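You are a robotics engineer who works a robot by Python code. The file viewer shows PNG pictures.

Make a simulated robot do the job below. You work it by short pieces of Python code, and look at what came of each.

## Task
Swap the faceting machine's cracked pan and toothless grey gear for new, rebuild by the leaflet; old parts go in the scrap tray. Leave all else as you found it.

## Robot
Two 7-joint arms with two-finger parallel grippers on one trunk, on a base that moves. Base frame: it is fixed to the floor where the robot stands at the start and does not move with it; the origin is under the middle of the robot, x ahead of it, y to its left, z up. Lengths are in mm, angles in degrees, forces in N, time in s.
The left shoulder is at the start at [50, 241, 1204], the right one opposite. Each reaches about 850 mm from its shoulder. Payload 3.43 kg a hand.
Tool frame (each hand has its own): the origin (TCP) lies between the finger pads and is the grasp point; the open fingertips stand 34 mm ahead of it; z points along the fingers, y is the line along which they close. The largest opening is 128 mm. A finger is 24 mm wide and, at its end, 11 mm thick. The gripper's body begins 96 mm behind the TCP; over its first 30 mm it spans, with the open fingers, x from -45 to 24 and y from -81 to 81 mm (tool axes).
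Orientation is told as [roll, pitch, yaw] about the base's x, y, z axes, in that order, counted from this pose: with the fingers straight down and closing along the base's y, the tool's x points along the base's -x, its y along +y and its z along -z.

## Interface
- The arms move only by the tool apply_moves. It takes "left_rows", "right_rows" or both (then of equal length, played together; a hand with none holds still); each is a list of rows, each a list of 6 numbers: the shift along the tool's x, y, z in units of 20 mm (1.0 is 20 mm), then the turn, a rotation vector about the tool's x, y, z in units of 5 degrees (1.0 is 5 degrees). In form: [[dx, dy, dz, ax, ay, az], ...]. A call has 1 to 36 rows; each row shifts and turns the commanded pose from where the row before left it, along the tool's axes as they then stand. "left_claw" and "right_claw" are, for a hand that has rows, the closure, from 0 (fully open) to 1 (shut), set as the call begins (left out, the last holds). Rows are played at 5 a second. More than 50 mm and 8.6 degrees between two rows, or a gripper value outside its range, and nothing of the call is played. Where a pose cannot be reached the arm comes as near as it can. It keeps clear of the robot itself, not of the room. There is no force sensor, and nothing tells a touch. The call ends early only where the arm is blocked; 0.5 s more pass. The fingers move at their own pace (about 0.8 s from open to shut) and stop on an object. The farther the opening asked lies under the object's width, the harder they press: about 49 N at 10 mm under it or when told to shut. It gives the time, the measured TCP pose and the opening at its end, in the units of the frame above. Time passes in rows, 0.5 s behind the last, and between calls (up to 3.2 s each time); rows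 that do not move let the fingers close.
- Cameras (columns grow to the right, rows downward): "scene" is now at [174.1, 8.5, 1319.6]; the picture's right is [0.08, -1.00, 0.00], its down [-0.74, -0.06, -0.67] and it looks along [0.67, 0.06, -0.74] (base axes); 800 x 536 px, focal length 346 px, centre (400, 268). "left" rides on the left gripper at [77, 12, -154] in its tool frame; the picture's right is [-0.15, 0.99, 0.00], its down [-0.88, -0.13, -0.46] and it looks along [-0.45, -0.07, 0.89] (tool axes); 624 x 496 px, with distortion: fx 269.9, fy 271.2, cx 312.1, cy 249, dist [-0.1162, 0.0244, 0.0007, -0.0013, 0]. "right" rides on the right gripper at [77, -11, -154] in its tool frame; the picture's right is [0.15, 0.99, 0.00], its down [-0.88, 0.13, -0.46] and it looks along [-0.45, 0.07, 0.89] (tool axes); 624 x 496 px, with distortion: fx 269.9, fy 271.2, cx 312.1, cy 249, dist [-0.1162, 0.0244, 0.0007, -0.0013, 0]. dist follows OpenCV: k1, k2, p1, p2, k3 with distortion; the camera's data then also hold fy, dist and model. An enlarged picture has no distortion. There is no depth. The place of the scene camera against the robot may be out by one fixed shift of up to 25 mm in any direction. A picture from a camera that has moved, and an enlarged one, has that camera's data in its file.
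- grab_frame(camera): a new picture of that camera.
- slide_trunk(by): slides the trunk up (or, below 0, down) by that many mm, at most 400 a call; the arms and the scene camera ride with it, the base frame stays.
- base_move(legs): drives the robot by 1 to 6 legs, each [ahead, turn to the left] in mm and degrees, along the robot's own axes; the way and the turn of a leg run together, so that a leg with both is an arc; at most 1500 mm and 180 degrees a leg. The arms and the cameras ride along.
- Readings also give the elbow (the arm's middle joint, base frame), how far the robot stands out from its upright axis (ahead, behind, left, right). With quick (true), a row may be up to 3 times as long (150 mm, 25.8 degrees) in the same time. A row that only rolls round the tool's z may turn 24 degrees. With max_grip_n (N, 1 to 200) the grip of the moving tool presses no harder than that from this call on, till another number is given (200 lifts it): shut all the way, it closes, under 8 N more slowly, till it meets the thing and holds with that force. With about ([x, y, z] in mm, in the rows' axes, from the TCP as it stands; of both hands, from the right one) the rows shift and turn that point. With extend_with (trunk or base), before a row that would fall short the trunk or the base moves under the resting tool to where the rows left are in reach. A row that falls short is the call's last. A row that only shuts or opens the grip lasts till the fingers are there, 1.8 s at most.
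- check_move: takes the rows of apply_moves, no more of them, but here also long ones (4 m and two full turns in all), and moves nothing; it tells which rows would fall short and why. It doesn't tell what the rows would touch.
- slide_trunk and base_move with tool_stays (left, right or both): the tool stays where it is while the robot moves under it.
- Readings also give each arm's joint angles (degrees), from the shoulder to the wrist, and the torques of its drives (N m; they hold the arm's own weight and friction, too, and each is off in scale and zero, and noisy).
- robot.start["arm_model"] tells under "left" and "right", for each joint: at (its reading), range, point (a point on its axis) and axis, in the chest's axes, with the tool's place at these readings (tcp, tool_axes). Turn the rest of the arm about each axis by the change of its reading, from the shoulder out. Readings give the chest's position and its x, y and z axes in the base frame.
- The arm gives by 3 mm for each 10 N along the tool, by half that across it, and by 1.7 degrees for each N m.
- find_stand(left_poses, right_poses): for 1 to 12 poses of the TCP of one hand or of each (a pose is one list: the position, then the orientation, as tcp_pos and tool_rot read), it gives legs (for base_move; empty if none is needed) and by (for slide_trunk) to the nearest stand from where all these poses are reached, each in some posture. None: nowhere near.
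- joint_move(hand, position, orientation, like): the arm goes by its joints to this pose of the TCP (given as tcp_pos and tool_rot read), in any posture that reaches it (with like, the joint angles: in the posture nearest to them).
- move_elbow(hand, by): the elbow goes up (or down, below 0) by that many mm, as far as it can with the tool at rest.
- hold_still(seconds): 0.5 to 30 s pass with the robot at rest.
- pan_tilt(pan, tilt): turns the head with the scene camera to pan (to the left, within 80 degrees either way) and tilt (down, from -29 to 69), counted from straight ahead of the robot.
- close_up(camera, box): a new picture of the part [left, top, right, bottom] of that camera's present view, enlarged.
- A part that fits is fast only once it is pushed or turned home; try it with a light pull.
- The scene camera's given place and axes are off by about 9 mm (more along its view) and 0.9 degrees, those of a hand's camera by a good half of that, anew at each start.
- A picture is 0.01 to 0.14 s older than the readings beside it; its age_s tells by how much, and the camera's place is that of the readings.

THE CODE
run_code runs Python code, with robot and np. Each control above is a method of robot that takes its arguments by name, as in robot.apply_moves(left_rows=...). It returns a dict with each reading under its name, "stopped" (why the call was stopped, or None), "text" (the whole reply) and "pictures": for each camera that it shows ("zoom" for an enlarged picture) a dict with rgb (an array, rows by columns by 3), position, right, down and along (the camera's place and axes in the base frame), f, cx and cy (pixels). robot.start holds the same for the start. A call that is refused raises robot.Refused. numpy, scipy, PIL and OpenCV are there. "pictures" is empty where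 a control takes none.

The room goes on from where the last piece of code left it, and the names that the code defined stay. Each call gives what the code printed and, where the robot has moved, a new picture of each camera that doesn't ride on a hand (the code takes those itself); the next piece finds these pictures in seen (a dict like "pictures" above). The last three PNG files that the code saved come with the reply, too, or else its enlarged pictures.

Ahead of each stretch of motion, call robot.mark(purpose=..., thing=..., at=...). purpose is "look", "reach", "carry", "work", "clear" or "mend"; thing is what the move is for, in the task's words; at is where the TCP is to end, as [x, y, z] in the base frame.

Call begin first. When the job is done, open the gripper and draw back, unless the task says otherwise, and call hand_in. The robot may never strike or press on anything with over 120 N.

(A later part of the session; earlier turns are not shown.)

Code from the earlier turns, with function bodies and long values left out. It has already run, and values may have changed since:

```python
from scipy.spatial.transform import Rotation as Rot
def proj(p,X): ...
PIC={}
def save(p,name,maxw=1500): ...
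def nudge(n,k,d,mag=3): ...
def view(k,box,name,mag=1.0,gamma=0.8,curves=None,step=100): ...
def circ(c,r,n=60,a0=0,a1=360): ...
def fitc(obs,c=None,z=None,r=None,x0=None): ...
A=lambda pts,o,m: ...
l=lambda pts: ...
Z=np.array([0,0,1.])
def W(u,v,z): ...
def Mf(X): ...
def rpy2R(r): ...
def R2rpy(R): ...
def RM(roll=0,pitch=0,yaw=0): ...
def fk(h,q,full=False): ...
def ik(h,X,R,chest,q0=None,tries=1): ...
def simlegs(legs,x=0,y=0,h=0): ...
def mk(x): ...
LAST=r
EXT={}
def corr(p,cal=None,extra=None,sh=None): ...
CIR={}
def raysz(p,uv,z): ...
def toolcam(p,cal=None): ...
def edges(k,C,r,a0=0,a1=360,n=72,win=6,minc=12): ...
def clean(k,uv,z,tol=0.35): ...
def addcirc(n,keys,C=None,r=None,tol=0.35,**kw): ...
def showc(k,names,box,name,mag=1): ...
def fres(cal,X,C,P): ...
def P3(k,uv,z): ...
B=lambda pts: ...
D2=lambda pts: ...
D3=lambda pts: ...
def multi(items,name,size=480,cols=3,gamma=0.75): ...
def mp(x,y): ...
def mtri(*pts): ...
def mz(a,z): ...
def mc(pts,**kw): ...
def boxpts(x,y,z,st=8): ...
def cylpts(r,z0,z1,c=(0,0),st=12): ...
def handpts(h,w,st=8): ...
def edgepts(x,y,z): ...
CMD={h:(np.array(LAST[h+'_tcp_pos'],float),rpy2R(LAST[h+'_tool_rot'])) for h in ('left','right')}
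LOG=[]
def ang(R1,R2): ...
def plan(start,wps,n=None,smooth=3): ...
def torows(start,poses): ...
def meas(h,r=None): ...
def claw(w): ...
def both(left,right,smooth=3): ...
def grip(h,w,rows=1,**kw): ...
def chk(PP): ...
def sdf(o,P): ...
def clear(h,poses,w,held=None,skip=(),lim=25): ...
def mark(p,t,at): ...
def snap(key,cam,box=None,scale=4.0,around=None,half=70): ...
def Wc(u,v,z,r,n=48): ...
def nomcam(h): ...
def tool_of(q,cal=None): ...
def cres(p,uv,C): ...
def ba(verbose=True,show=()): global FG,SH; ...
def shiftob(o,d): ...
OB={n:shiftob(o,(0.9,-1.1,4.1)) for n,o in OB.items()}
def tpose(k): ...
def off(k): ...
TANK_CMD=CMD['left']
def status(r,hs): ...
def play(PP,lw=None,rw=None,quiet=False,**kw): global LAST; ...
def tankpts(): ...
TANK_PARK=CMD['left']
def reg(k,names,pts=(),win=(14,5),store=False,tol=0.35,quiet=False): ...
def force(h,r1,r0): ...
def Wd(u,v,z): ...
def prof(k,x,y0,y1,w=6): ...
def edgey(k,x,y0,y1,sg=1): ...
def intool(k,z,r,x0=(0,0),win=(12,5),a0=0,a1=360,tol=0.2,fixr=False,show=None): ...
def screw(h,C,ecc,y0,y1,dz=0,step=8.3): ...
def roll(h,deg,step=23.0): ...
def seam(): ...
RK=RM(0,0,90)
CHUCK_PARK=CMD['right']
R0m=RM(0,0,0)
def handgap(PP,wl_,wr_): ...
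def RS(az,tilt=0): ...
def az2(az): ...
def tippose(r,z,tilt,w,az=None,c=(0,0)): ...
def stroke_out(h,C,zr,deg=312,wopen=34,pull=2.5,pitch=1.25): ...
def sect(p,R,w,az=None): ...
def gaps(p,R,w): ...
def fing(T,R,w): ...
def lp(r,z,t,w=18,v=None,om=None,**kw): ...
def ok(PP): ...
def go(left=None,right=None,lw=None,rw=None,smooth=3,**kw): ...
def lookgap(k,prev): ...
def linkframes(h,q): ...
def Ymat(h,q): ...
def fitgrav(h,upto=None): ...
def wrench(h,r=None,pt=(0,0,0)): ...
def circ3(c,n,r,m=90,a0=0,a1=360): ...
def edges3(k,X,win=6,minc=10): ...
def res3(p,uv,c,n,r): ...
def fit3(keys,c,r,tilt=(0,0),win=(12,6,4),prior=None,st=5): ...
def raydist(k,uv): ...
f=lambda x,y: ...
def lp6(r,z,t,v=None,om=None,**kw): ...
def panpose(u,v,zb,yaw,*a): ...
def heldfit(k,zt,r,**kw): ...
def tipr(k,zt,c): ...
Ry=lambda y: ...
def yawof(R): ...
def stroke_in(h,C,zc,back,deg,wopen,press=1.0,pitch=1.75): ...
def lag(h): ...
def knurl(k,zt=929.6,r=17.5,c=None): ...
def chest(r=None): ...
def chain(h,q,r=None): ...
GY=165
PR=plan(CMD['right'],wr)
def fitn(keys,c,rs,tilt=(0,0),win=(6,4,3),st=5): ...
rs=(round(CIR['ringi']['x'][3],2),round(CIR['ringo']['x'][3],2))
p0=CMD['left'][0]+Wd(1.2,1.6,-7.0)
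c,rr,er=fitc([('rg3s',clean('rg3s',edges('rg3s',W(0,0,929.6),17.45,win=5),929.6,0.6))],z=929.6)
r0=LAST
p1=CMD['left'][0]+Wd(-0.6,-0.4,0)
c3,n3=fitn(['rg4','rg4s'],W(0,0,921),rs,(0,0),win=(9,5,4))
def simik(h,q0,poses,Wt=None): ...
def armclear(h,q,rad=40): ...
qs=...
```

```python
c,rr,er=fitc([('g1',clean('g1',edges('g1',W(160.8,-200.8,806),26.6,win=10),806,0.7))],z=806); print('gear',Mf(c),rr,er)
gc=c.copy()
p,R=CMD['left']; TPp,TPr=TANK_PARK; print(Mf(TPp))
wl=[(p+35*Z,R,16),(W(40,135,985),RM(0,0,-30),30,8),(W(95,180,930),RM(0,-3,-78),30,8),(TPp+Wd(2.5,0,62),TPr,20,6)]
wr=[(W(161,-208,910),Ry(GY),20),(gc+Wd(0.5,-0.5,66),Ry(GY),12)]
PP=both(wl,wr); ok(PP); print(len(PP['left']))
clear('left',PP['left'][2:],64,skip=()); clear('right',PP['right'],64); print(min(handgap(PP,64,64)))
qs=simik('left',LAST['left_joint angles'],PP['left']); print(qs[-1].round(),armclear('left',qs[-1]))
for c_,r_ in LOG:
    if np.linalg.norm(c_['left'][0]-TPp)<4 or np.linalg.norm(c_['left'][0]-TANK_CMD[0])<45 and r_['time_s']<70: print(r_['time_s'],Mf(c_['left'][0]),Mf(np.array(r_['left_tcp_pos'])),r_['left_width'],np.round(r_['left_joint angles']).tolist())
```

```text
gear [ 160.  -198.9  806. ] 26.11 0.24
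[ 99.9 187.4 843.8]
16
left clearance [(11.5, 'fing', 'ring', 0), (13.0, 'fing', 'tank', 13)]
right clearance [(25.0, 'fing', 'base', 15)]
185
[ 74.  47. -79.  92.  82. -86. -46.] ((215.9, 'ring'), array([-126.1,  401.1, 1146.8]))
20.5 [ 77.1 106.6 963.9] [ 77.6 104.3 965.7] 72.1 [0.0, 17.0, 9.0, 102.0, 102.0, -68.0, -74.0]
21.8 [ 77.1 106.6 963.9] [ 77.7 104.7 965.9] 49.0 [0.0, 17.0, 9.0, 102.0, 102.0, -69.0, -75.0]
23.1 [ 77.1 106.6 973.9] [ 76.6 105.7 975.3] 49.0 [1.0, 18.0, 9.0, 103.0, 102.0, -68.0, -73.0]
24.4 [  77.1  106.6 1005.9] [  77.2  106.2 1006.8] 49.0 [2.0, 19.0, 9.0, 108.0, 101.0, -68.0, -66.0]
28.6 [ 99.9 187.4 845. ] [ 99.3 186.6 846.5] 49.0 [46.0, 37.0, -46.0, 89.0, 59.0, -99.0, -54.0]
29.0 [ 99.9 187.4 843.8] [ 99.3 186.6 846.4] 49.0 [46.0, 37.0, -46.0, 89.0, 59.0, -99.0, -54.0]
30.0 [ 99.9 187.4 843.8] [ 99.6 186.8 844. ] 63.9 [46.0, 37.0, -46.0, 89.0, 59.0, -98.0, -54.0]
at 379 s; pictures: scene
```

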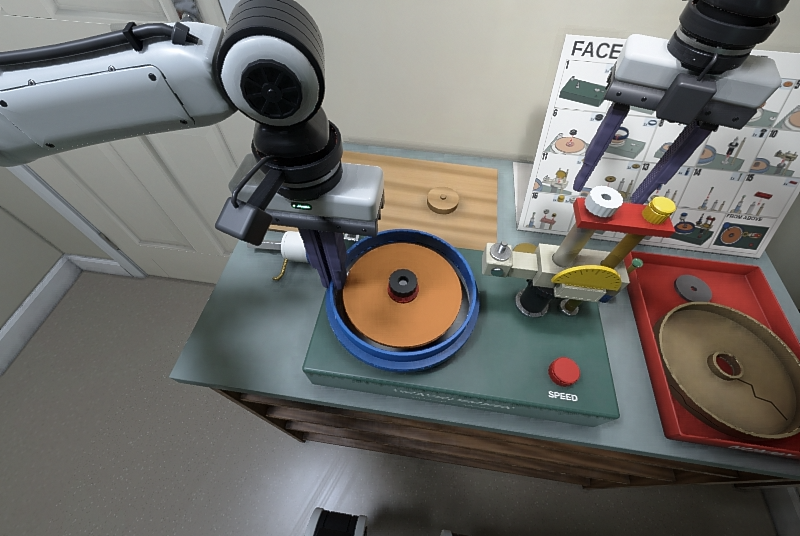

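```python
mark('clear','splash ring',p+35*Z)
play({'left':[(p+2.3*Z,R)]},lw=8,quiet=True)
wl=[(p+35*Z,R,20),(W(40,135,985),RM(0,0,-30),30,8),(W(95,180,935),RM(0,-3,-78),30,8),(TPp+Wd(2.5,0,66),TPr,20,6)]
PP=both(wl,wr); ok(PP)
mark('reach','new gear',gc+30*Z)
play(PP,lw=66,rw=66)
print(armclear('right',LAST['right_joint angles']))
snap('g2','right',around=W(160.8,-200.8,806),half=70)
c,rr,er=fitc([('g2',clean('g2',edges('g2',gc,26.4,win=10),806,0.7))],z=806); print('gear',Mf(c),rr,er); T,R_=tpose('g2'); print(Mf(T),(R_.T@(c-T)).round(1))
c_,rr_,er=fitc([('g2',clean('g2',edges('g2',c,4.7,win=7),806,0.3))],z=806); print('hole',Mf(c_),rr_,er)
view('g2',[0,0,PIC['g2']['rgb'].shape[1],PIC['g2']['rgb'].shape[0]],'a.png',1.2,0.9,[circ(c,rr),circ(c_,rr_)])
snap('rg5s','scene',[300,195,540,395]); EXT['rg5s']=EXT['sn'].copy()
c3,n3=fitn(['rg5s'],W(0,0,920.4),rs,(0,0),win=(6,4))
snap('t1','left',around=W(102,200,825),half=100); save(PIC['t1'],'b.png')
```

```text
left at [101.6 185.7 909.5] off [-0.9 -1.7 -0.3] rot [-0.2, 0.2, -0.22] w 66.1 q [75, 46, -79, 92, 83, -87, -46] tq [14.6, 1.2, 5.7, 0.8, 0.2, 0.1, -0.1] t 383.2 
right at [ 160.8 -198.5  870.2] off [ 0.3  0.9 -1.8] rot [-0.1, 0.03, 0.2] w 66.1 q [84, 24, -98, 70, 88, -78, -118] tq [14.8, 1.0, 6.2, 0.2, -0.0, 0.0, 0.1] t 383.2 
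((40.0, 'knobs'), array([ -53.8, -397.4, 1168.3]))
gear [ 161.  -200.1  806. ] 26.26 0.34
[ 159.9 -199.5  870.5] [ 1.3  0.2 64.5]
hole [ 160.9 -200.2  806. ] 4.94 0.02
centre [ -0.6  -0.1 920.5] tilt [0.08, 0.0] {('rg5s', np.float64(86.87)): (90, 0.44), ('rg5s', np.float64(90.73)): (90, 0.3)}
at 383 s; pictures: scene, a.png, b.png
```

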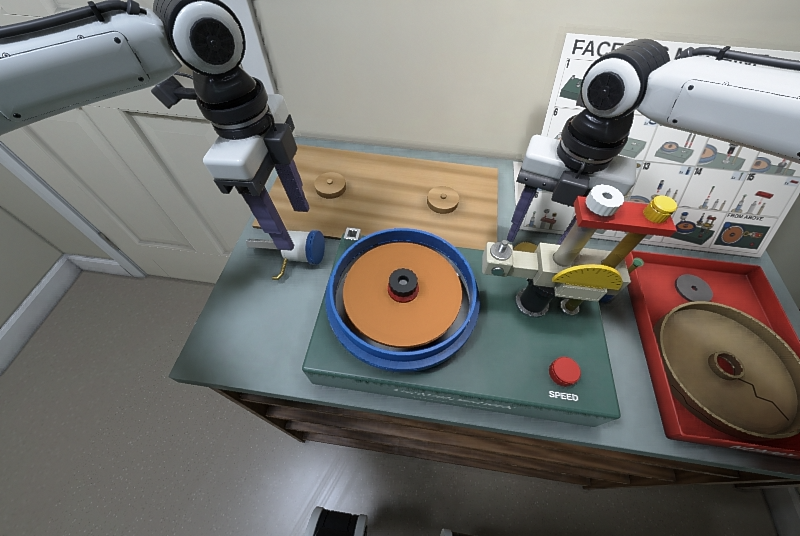

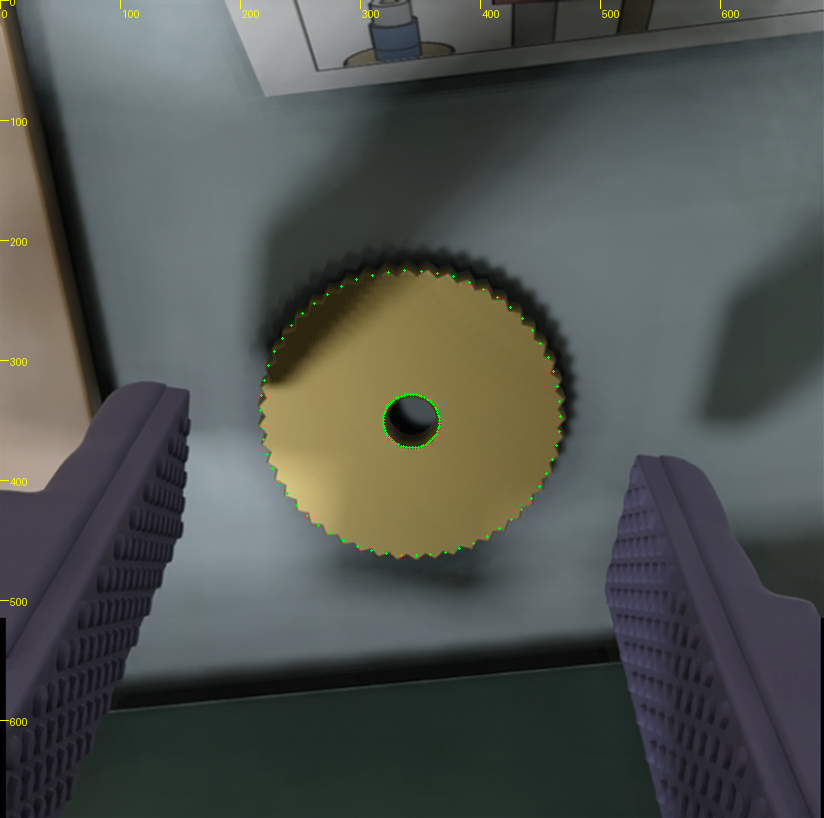

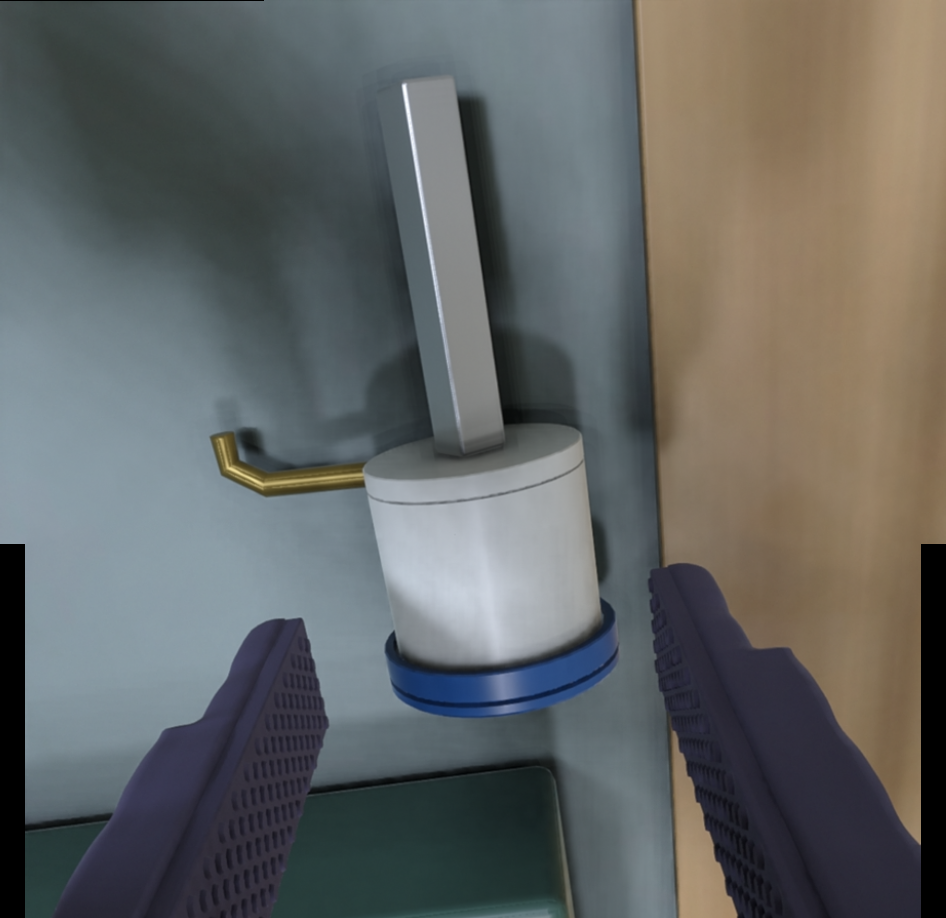

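```python
p,R=CMD['right']; g=p+R@[1.1,0.2,0]; g[2]=837.2
go(right=[(g+8*Z,R,14),(g,R,4)],smooth=2)
print(armclear('right',LAST['right_joint angles']),wrench('right')[0])
grip('right',0)
snap('g3','right',around=W(160.8,-200.8,806),half=50)
print(intool('g3',29.4,26.3,tol=0.7),intool('g3',29.4,4.9,win=(10,4),show='a.png'))
tg=W(26.8,-106.3,1033)
wp=[(g+15*Z,R,10),(W(160,-196,900),R,26),(W(150,-150,1010),Ry(135),32,7),(W(95,-105,1055),Ry(100),30,7),(W(35,-104,1050),RK,24),(tg+6*Z,RK,10),(tg,RK,5)]
PP=both(None,wp); ok(PP)
GK=np.array([[27*np.cos(a),27*np.sin(a),z] for a in np.radians(np.arange(0,360,20)) for z in (29.4,35.4)]+[[0,0,35.4]])
clear('right',PP['right'][1:],54,GK,skip=('table',))
qs=simik('right',LAST['right_joint angles'],PP['right']); print(min(armclear('right',q)[0] for q in qs),qs[-1].round())
```

```text
right at [ 160.7 -199.4  834.3] off [-0.8  0.5 -2.9] rot [-0.1, 0.03, 0.2] w 66.1 q [80, 22, -98, 67, 86, -75, -120] tq [14.5, 0.2, 6.0, 0.2, -0.0, 0.0, 0.2] t 384.4 
((23.6, 'knobs'), array([ -54.3, -390.8, 1149.6])) [-0.1  0.   0.8]
right at [ 160.7 -199.4  834.2] off [-0.8  0.5 -3. ] rot [-0.1, 0.03, 0.2] w 52.2 q [80, 22, -98, 67, 86, -75, -120] tq [14.6, 0.3, 6.0, 0.0, -0.0, -0.0, 0.2] t 385.6 
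(array([ 0.6, -0.5, 29.4]), 26.32, 0.35, 66) (array([ 0.3, -0.2, 29.4]), 4.95, 0.01, 72)
right clearance [(4.6, 'held', 'stud', 18), (12.7, 'fing', 'board', 0), (16.8, 'fing', 'stud', 18), (20.8, 'held', 'carriage', 18), (22.6, 'held', 'head', 18), (23.9, 'body', 'knobs', 6), (24.2, 'held', 'base', 2), (24.2, 'held', 'board', 0)]
(26.3, 'knobs') [101.  23. -91. 101. 100. -91. -12.]
at 386 s; pictures: scene, a.png
```

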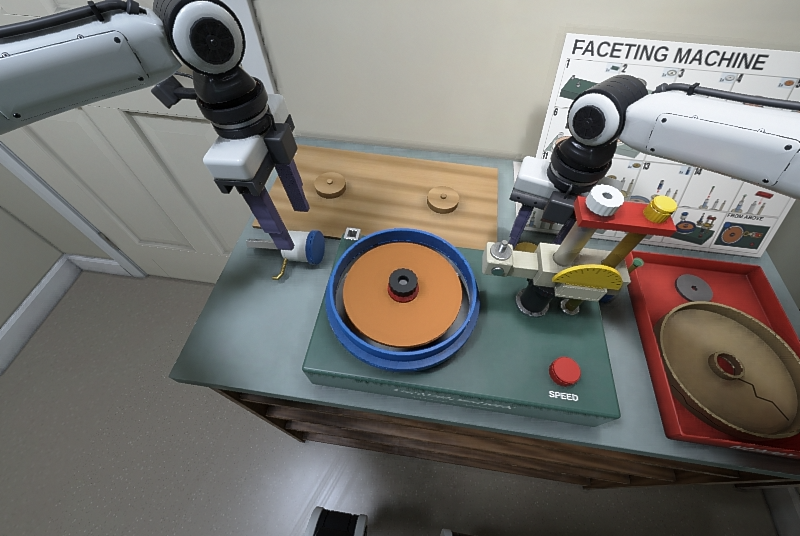

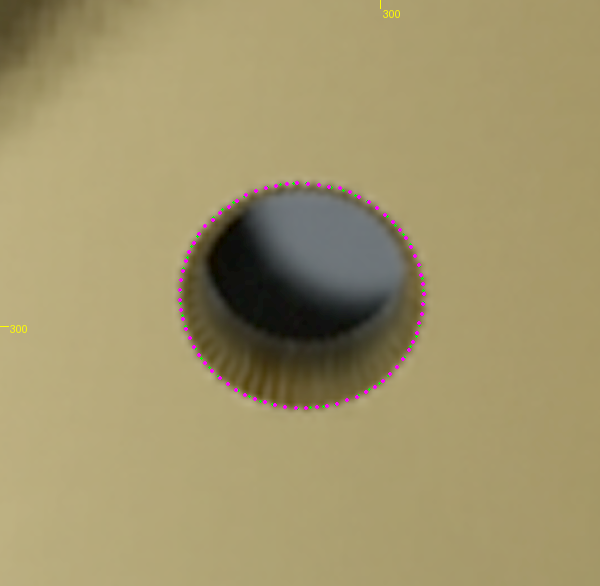

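```python
tg=W(26.8,-106.3,1034)
wp=[(g+15*Z,R,10),(W(160,-196,900),R,26),(W(150,-150,1010),Ry(135),32,7),(W(95,-105,1055),Ry(100),30,7),(W(35,-104,1052),RK,24),(tg+6*Z,RK,10),(tg,RK,5)]
mark('carry','new gear',tg)
go(right=wp)
snap('g4','right',around=W(25.5,-106.6,990),half=75)
snap('g4s','scene',[455,190,560,300],6); EXT['g4s']=EXT['sn'].copy()
print(intool('g4',28.2,4.9,win=(10,4)))
T,R_=tpose('g4'); c,_,_,_=intool('g4',28.2,4.9,win=(10,4)); cg=T+R_@c; print(Mf(T),Mf(cg))
a=view('g4',[0,0,PIC['g4']['rgb'].shape[1],PIC['g4']['rgb'].shape[0]],'a.png',1.3,0.8,[circ(cg,4.9),circ(W(25.5,-106.6,992),3)])
view('g4s',[0,0,PIC['g4s']['rgb'].shape[1],PIC['g4s']['rgb'].shape[0]],'b.png',1.5,0.8,[circ(cg,27),circ(W(25.5,-106.6,992),3),circ(W(25.5,-106.6,978),12)])
```

```text
chest [194.6, 294.3, 1200.8]
right at [  27.9 -105.9 1032.1] off [ 1.1  0.4 -1.9] rot [-0.0, 0.7, 0.3] w 52.2 q [102, 23, -92, 100, 102, -91, -13] tq [12.4, 0.3, 7.1, -1.8, 0.1, -0.1, 0.1] t 390.0 
(array([ 0.8, -0.3, 28.2]), 4.87, 0.02, 72)
[  27.3 -106.2 1033.4] [  27.3 -106.9 1005.2]
at 390 s; pictures: scene, a.png, b.png
```

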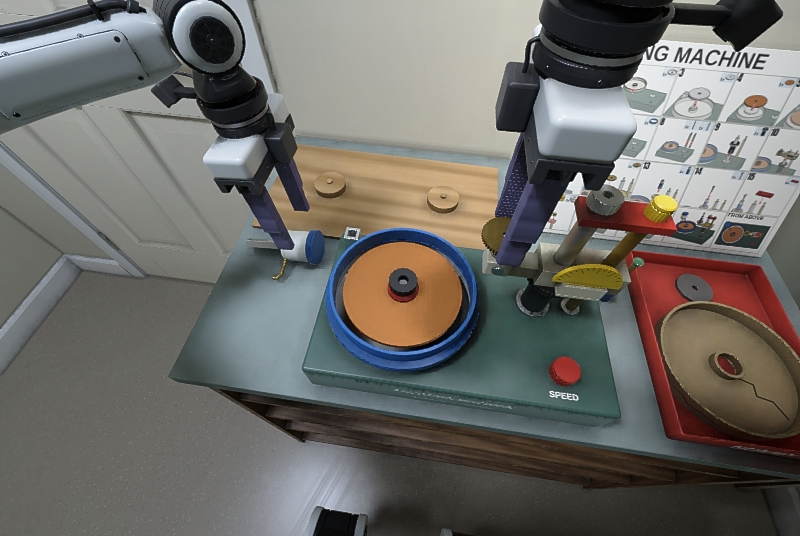

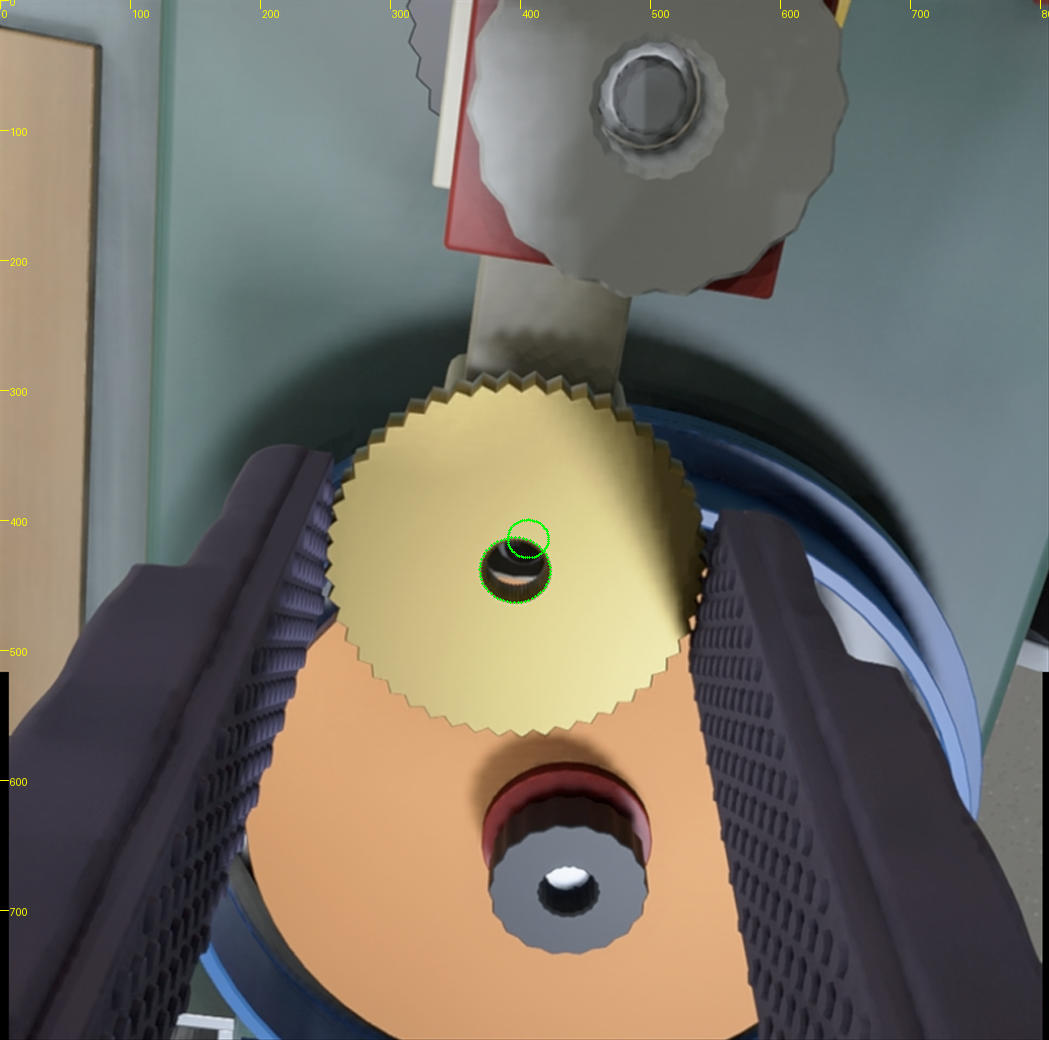

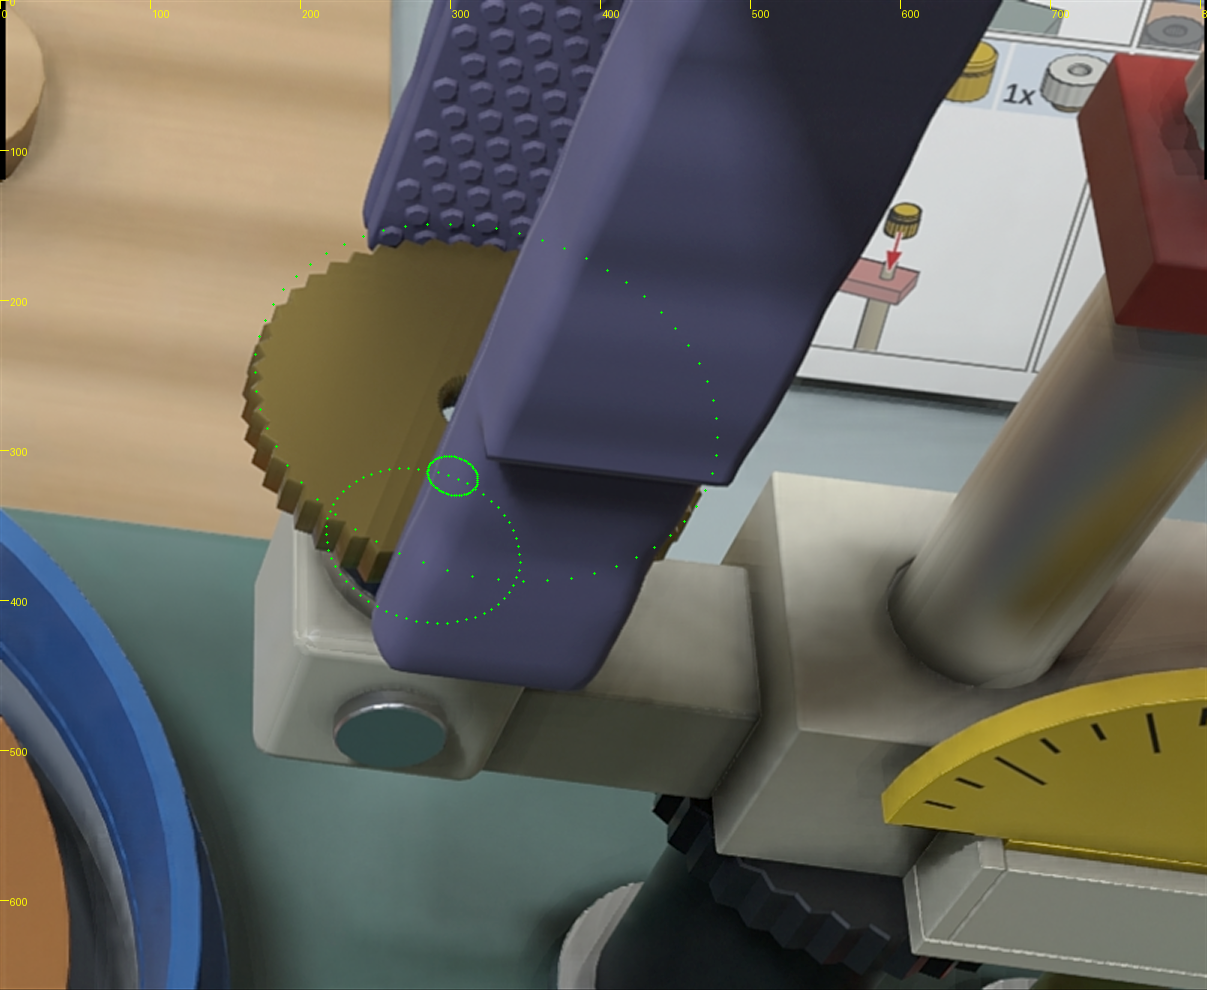

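```python
for k,p_ in PIC.items():
    if p_.get('cam')=='right' and 'cmd' in p_ and np.linalg.norm((p_['cmd'][0]-tg)[:2])<40: print(k,Mf(p_['cmd'][0]),round(yawof(p_['cmd'][1])),p_['w'],k in EXT and EXT[k].round(2).tolist(),p_['rgb'].shape)
print({n:(Mf(C['x'][:3]),round(C['x'][3],2)) for n,C in CIR.items()})
snap('g5','right',around=W(20,-70,960),half=160)
CIR['nut']={'x':np.r_[W(0,0,929.6),17.38],'obs':{}}; CIR['ringo2']={'x':np.r_[W(-0.6,-0.1,920.5),90.73],'obs':{}}; CIR['ringi2']={'x':np.r_[W(-0.6,-0.1,920.5),86.87],'obs':{}}; CIR['lap2']={'x':np.r_[W(0.2,0.5,906.6),75.65],'obs':{}}
reg('g5',['nut','ringo2','ringi2','lap2'],win=(8,4),tol=0.5); off('g5')
T,R_=tpose('g5'); c,rr,_,_=intool('g5',28.2,4.9,win=(10,4)); cg=T+R_@c; print(c,rr,Mf(T),Mf(cg))
view('g5',[0,0,PIC['g5']['rgb'].shape[1],PIC['g5']['rgb'].shape[0]],'a.png',0.95,0.8,[circ(cg,4.9),circ(W(25.5,-106.6,992),3)]+[circ(CIR[n]['x'][:3],CIR[n]['x'][3]) for n in ('nut','ringo2','lap2')])
uv=proj(corr(PIC['g5']),cg)[0]
view('g5',[uv[0]-45,uv[1]-50,uv[0]+45,uv[1]+40],'b.png',9,0.45,[circ(cg,4.9),circ(cg-6*Z,4.5),circ(W(25.5,-106.6,992),3),circ(W(25.5,-106.6,989),4),circ(W(25.5,-106.6,978),12)])
```

```text
r2 [  25.2 -106.  1140. ] -60 41.9 [0.29, 1.0, 0.15, 0.11, 0.03, -0.01] (1196, 1673, 3)
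r3 [  26.6 -105.6 1036.5] -60 41.9 False (1147, 1178, 3)
r4 [  26.6 -105.6 1036.5] -60 20.4 False (1147, 1178, 3)
r5 [  26.6 -105.6 1044.5] -60 20.4 False (1147, 1178, 3)
r6 [  26.6 -105.6 1043.5] -60 20.4 False (763, 766, 3)
r7 [  26.6 -105.6 1043.5] -45 20.4 False (763, 766, 3)
r8 [  26.8 -106.  1052.8] -128 20.6 False (867, 769, 3)
r11 [  25.6 -107.  1032.9] 90 66.2 False (1048, 1234, 3)
r12 [  27.2 -106.4 1010.4] 90 52.7 False (713, 769, 3)
g4 [  26.8 -106.3 1034. ] 90 52.2 False (800, 807, 3)
{'lap': (array([  0. ,   0. , 906.7]), np.float64(75.65)), 'ringo': (array([  0. ,   0. , 920.5]), np.float64(90.73)), 'ringi': (array([ -0.1,   0. , 920.1]), np.float64(86.87)), 'lid': (array([ 86. ,  86.1, 995.6]), np.float64(28.42)), 'ogear': (array([  25.2, -106.5,  984. ]), np.float64(26.95)), 'chuck': (array([  25.4, -106.2, 1045.9]), np.float64(8.89)), 'npan': (array([262.7, 177.3, 846.1]), np.float64(94.89)), 'prim': (array([  0. ,   0. , 893.8]), np.float64(95.0)), 'primi': (array([  0. ,   0. , 893.6]), np.float64(91.1)), 'npani': (array([262.7, 177.3, 845.9]), np.float64(91.0))}
g5 ext [-0.55, -0.22, -0.54, 0.07, -0.02, 0.01] {'nut': (65, 0.81), 'ringo2': (30, 1.06), 'ringi2': (28, 1.69), 'lap2': (36, 0.78)}
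g5 tool [  26.8 -106.3 1032.9] minus cmd [ 0.  -0.  -1.1] rot [0.19, 0.53, 0.49]
[ 0.8 -0.3 28.2] 4.88 [  26.8 -106.3 1032.9] [  26.8 -107.  1004.7]
at 390 s; pictures: a.png, b.png
```

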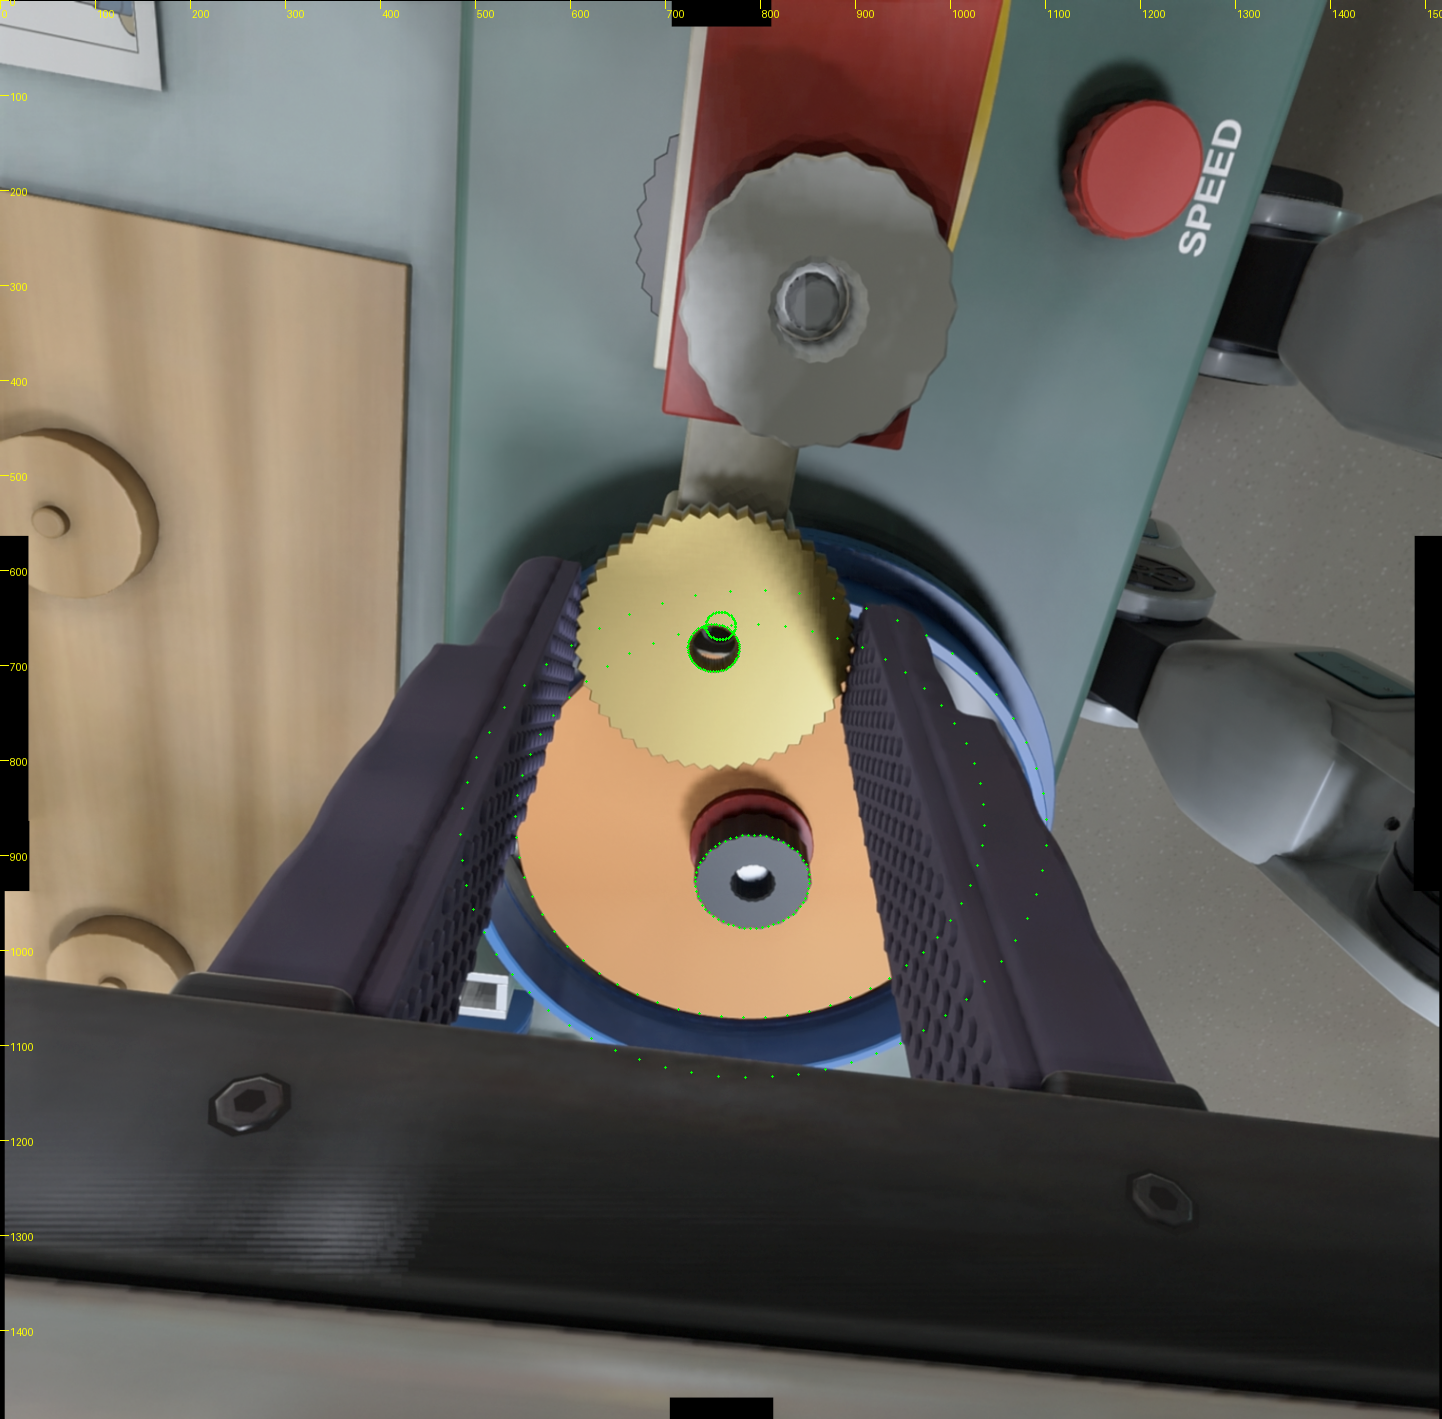

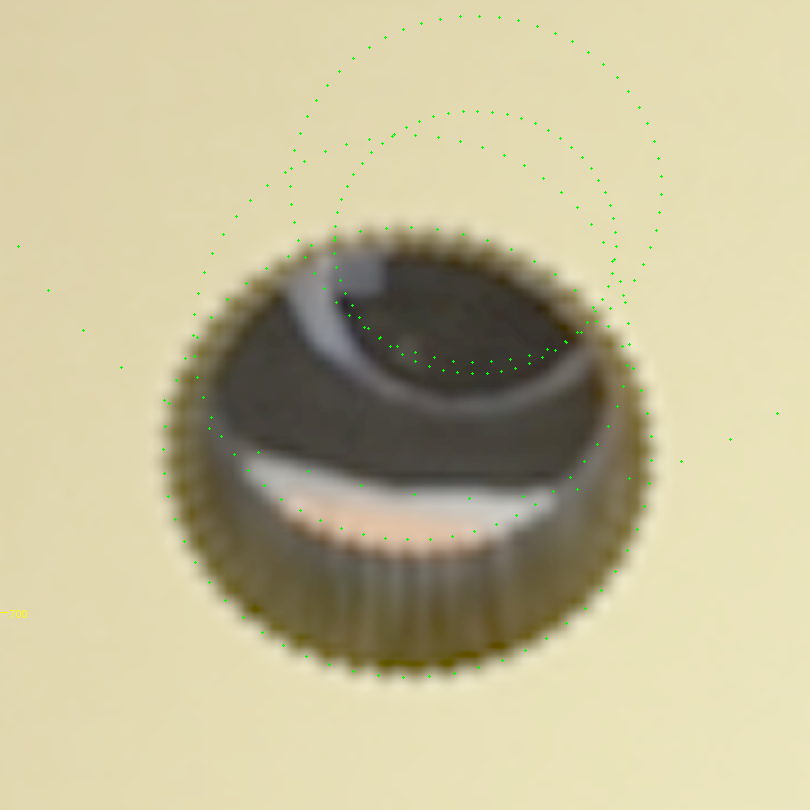

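```python
r0=LAST
p0=CMD['right'][0]+Wd(-1.3,0.6,0)
go(right=[(p0-3*Z,RK,3),(p0-10*Z,RK,3)],smooth=2)
print(force('right',LAST,r0))
snap('g6','right',around=W(20,-70,960),half=130)
reg('g6',['nut','ringo2','ringi2','lap2'],win=(8,4),tol=0.5); off('g6')
T,R_=tpose('g6'); c,rr,_,_=intool('g6',28.2,4.9,win=(10,4)); cg=T+R_@c; print(c,rr,Mf(T),Mf(cg))
uv=proj(corr(PIC['g6']),cg)[0]
view('g6',[uv[0]-45,uv[1]-50,uv[0]+45,uv[1]+40],'b.png',7,0.45,[circ(cg,4.9),circ(W(25.5,-106.6,992),3)])
```

```text
chest [194.5, 294.3, 1200.8]
right at [  27.7 -106.6 1022.1] off [ 2.2 -0.9 -1.9] rot [-0.1, 0.6, 0.3] w 52.2 q [101, 23, -93, 101, 100, -90, -13] tq [12.6, 1.2, 6.9, -1.2, -0.0, -0.0, 0.2] t 391.3 
[ 0.8  2.  -0.8]
g6 ext [-0.22, -1.15, -1.05, -0.04, -0.01, 0.01] {'nut': (66, 0.8), 'ringo2': (21, 1.03), 'ringi2': (19, 1.54), 'lap2': (35, 0.66)}
g6 tool [  25.3 -106.6 1022.7] minus cmd [-0.2 -0.9 -1.3] rot [0.19, 0.54, 0.41]
[ 0.7 -0.2 28.2] 4.86 [  25.3 -106.6 1022.7] [  25.2 -107.3  994.5]
at 391 s; pictures: scene, b.png
```

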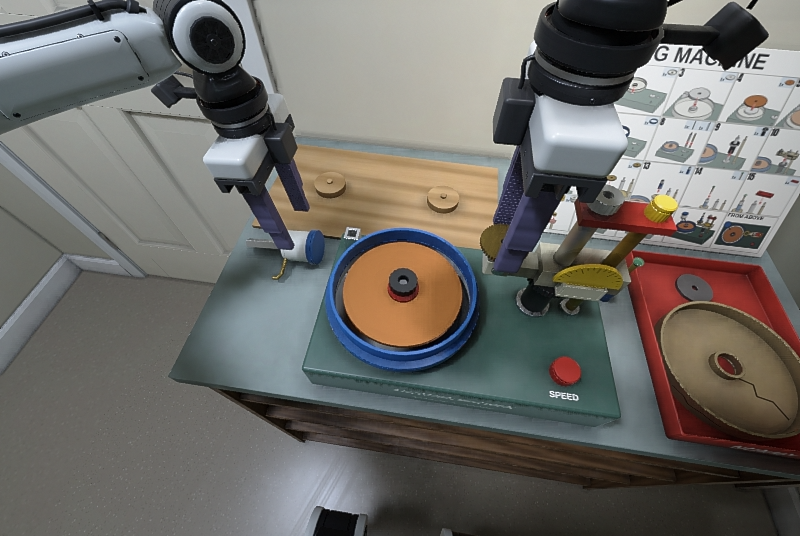

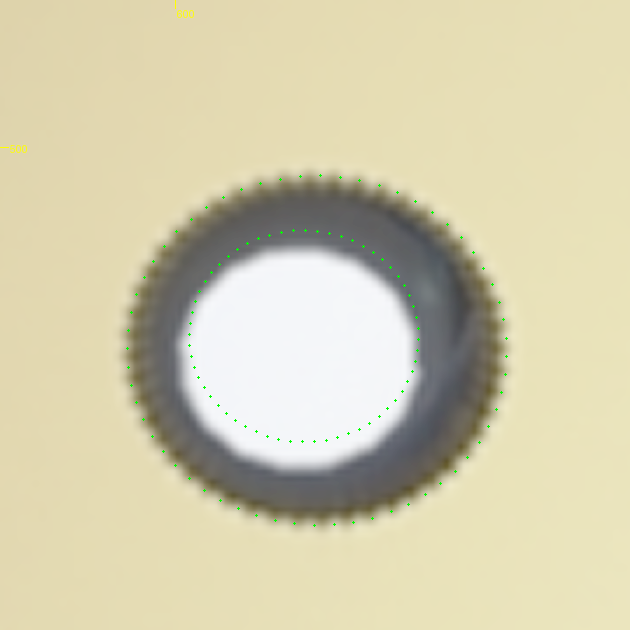

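```python
p1=CMD['right'][0]+Wd(0.3,0.6,0)
mark('work','new gear',p1-12*Z)
go(right=[(p1-2*Z,RK,2.5),(p1-12.2*Z,RK,2.8)],smooth=2)
print(force('right',LAST,r0))
snap('g7','right',around=W(20,-70,960),half=130)
reg('g7',['nut','ringo2','ringi2','lap2'],win=(8,4),tol=0.5); off('g7')
T,R_=tpose('g7'); c,rr,_,_=intool('g7',28.2,26.3,win=(10,4),tol=0.7); cg=T+R_@c; print(c,rr,Mf(T),Mf(cg))
snap('g7s','scene',[455,200,560,300],6); EXT['g7s']=EXT['sn'].copy()
view('g7s',[0,0,PIC['g7s']['rgb'].shape[1],PIC['g7s']['rgb'].shape[0]],'b.png',1.3,0.8,[circ(W(25.3,-106.5,984),27)])
```

```text
chest [194.1, 294.4, 1200.9]
right at [  27.4 -104.7 1013.6] off [1.6 0.4 1.8] rot [0.1, 0.1, 0.4] w 52.2 q [100, 23, -93, 101, 99, -89, -13] tq [10.7, 0.1, 5.5, -1.4, -0.2, 0.0, 0.2] t 392.7 
[-0.1 -0.1  5. ]
g7 ext [-1.43, -0.11, -0.35, -0.0, -0.06, 0.02] {'nut': (63, 0.91), 'ringo2': (17, 1.11), 'ringi2': (20, 1.88), 'lap2': (38, 0.74)}
g7 tool [  25.9 -105.5 1013.6] minus cmd [ 0.1 -0.4  1.8] rot [0.19, 0.08, 0.43]
[ 1.   0.  28.2] 26.13 [  25.9 -105.5 1013.6] [  25.9 -106.5  985.4]
at 393 s; pictures: scene, b.png
```

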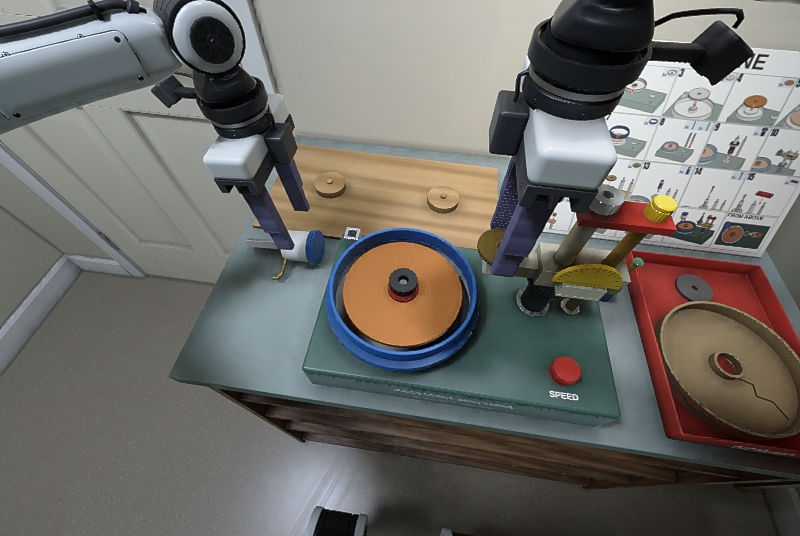

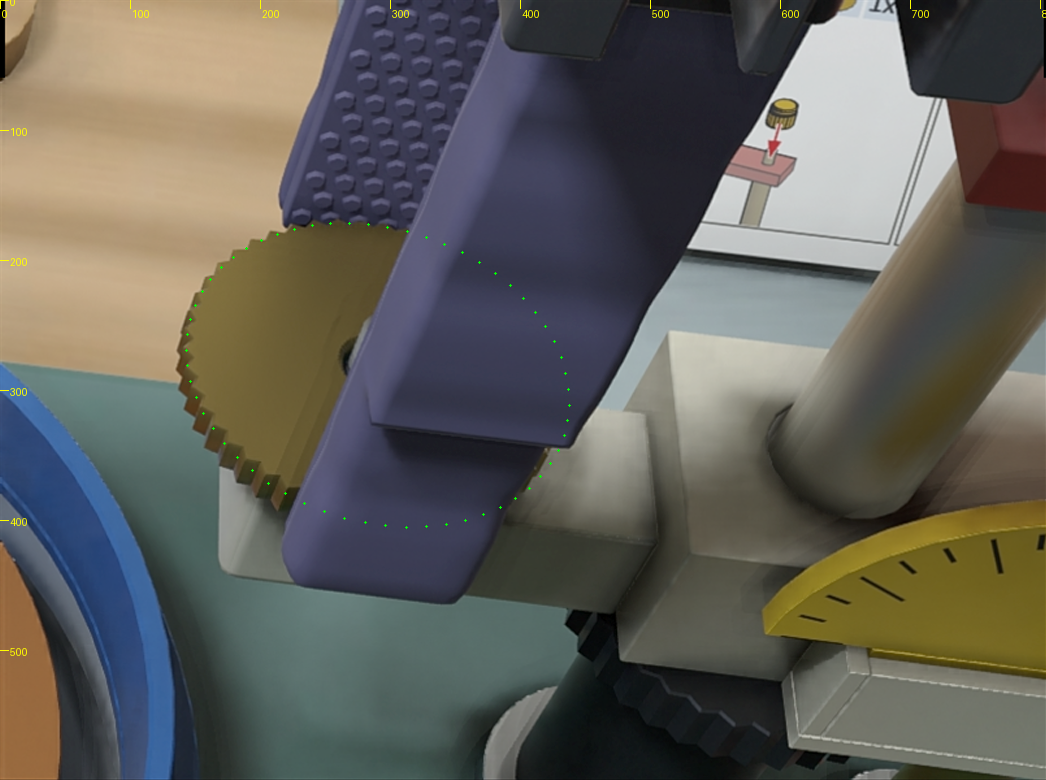

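```python
OB['gear']=('c',(25.5,-106.6),27,(978,984))
p,R=CMD['right']; CPp=CHUCK_PARK[0]; print(Mf(CPp))
wp=[(p+32*Z,RK,16),(W(100,-112,1048),RK,30),(W(112,-250,1025),RK,32),(W(100,-316,975),RK,30),(CPp+70*Z,RK,20)]
C0=CMD['right']; CMD['right']=(p+2*Z,R); PP=both(None,wp); CMD['right']=C0; ok(PP)
clear('right',PP['right'][1:],66)
qs=simik('right',LAST['right_joint angles'],PP['right']+plan(PP['right'][-1],[(CPp,RK)])); print(min(armclear('right',q)[0] for q in qs),qs[-1].round())
mark('clear','new gear',p+32*Z)
play({'right':[(p+2*Z,R)]},rw=64,quiet=True)
mark('reach','chuck with dop',CPp)
n=5; play(PP)
snap('g8s','scene',[455,200,560,300],6); EXT['g8s']=EXT['sn'].copy()
c,rr,er=fitc([('g8s',clean('g8s',edges('g8s',W(25.3,-106.5,984),26.6,win=6),984,0.7))],z=984); print('gear',Mf(c),rr,er)
view('g8s',[0,0,PIC['g8s']['rgb'].shape[1],PIC['g8s']['rgb'].shape[0]],'b.png',1.3,0.8,[circ(W(25.3,-106.5,984),27),circ(W(25.5,-106.6,992),3)])
snap('c1','right',around=W(99,-317,860),half=60)
view('c1',[0,0,PIC['c1']['rgb'].shape[1],PIC['c1']['rgb'].shape[0]],'a.png',1.1,0.8,[circ(W(99,-317.2,862),8.85),circ(W(99,-317.2,839.6),11),circ(W(99,-317.2,800),11)])
```

```text
[ 100. -318.  852.]
right clearance [(9.7, 'fing', 'bar', 5), (9.7, 'fing', 'knobs', 5), (12.2, 'fing', 'gear', 0), (13.7, 'fing', 'mast', 5), (17.7, 'body', 'knobs', 10), (17.9, 'fing', 'stud', 1), (20.1, 'fing', 'carriage', 8), (21.0, 'fing', 'chuck', 14), (24.0, 'body', 'bar', 11)]
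(60.3, 'bar') [  84.   47. -101.   90.   86.  -74.  -46.]
chest [194.4, 294.3, 1200.8]
chest [194.8, 294.3, 1206.3]
right at [ 101.1 -317.5  920.7] off [ 1.1  0.5 -1.3] rot [0.1, 0.1, 0.4] w 64.5 q [89, 49, -98, 93, 89, -82, -46] tq [11.8, 0.7, 6.9, 0.2, -0.1, 0.0, 0.2] t 397.4 
gear [  26.2 -106.2  984. ] 26.36 0.34
at 397 s; pictures: scene, b.png, a.png
```

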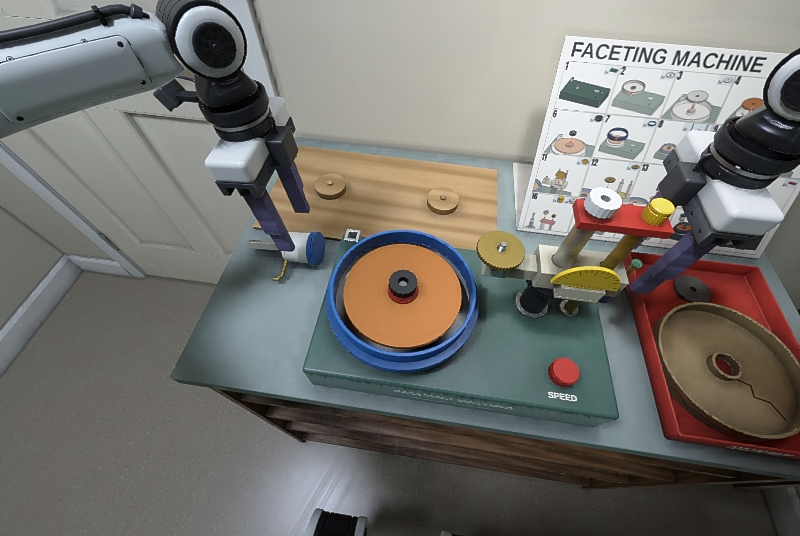

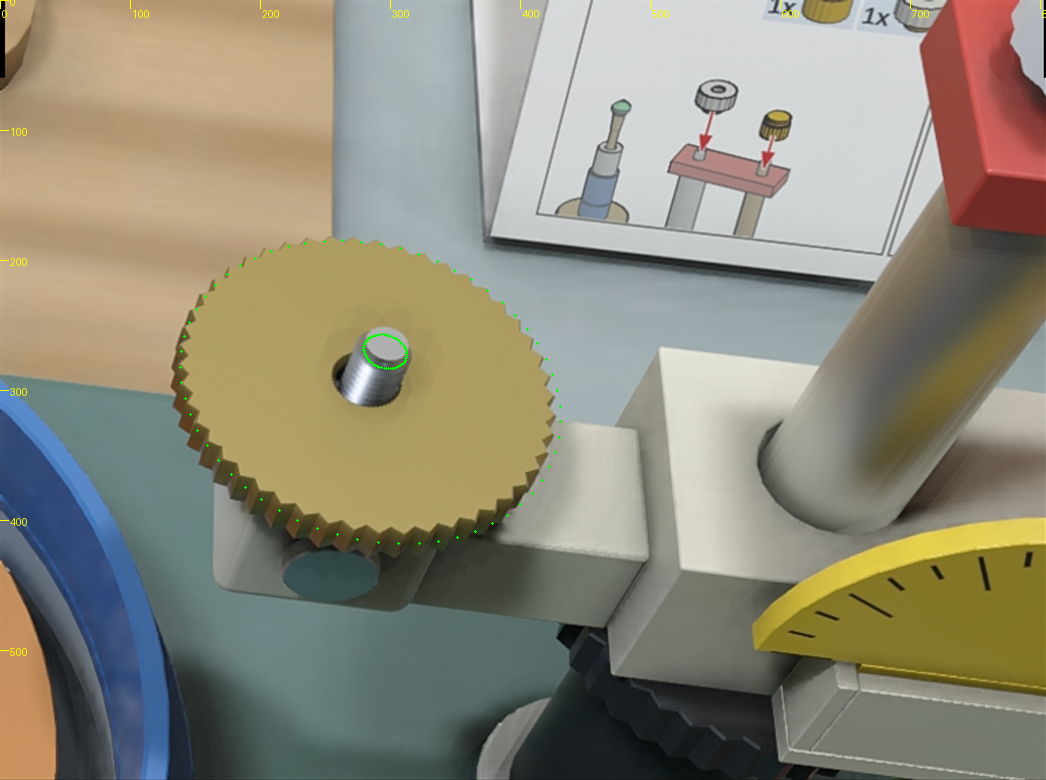

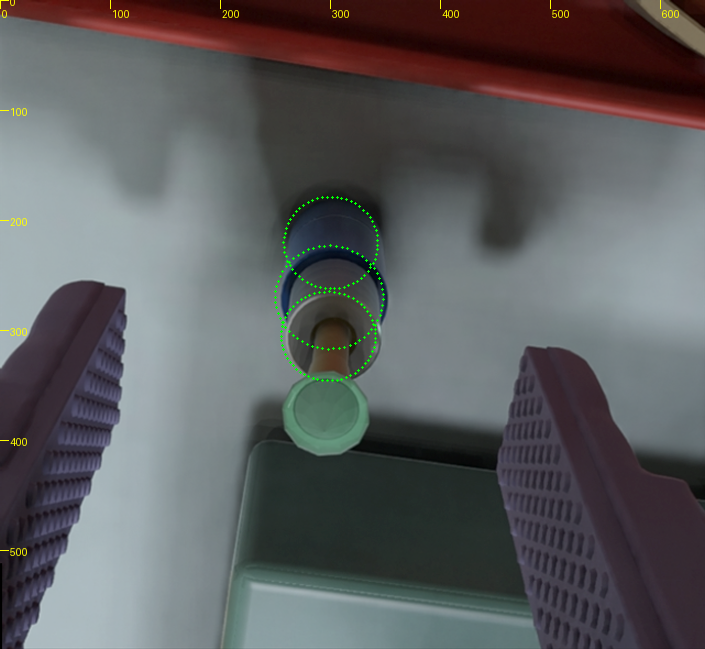

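```python
c,rr,er=fitc([('c1',clean('c1',edges('c1',W(98.3,-317.2,862),8.85,win=6),862,0.25))],z=862); T,R_=tpose('c1'); e=R_.T@(c-T); print('chuck top',Mf(c),rr,er,'in tool',e.round(2),'horizontal',Mf(c)-Mf(T))
p,R=CMD['right']; g=p+(c-T); g[2]=852.6; print(Mf(g))
go(right=[(g+40*Z,RK,16),(g+6*Z,RK,18),(g,RK,4)],rw=38,smooth=2)
snap('c2','right',around=W(99,-317,860),half=40)
T,R_=tpose('c2'); zt=(R_.T@(W(99,-317,862)-T))[2]; print(Mf(T),zt); print(intool('c2',zt,8.85,win=(14,5),show='a.png'))
```

```text
chuck top [  98.  -316.8  862. ] 8.66 0.09 in tool [-0.9  2.5 58.2] horizontal [ -2.8   1.  -58.2]
[  97.2 -317.   852.6]
chest [195.5, 293.4, 1206.0]
right at [  97.8 -317.3  849.5] off [ 0.5 -0.3 -3.1] rot [0.1, 0.1, 0.4] w 38.2 q [83, 47, -101, 90, 85, -74, -46] tq [12.1, 0.6, 6.5, 0.3, -0.1, 0.0, 0.2] t 399.1 
[  98.1 -316.3  850.6] -11.413202953613037
(array([ -1. ,  -0. , -11.4]), 8.71, 0.09, 56)
at 399 s; pictures: scene, a.png
```

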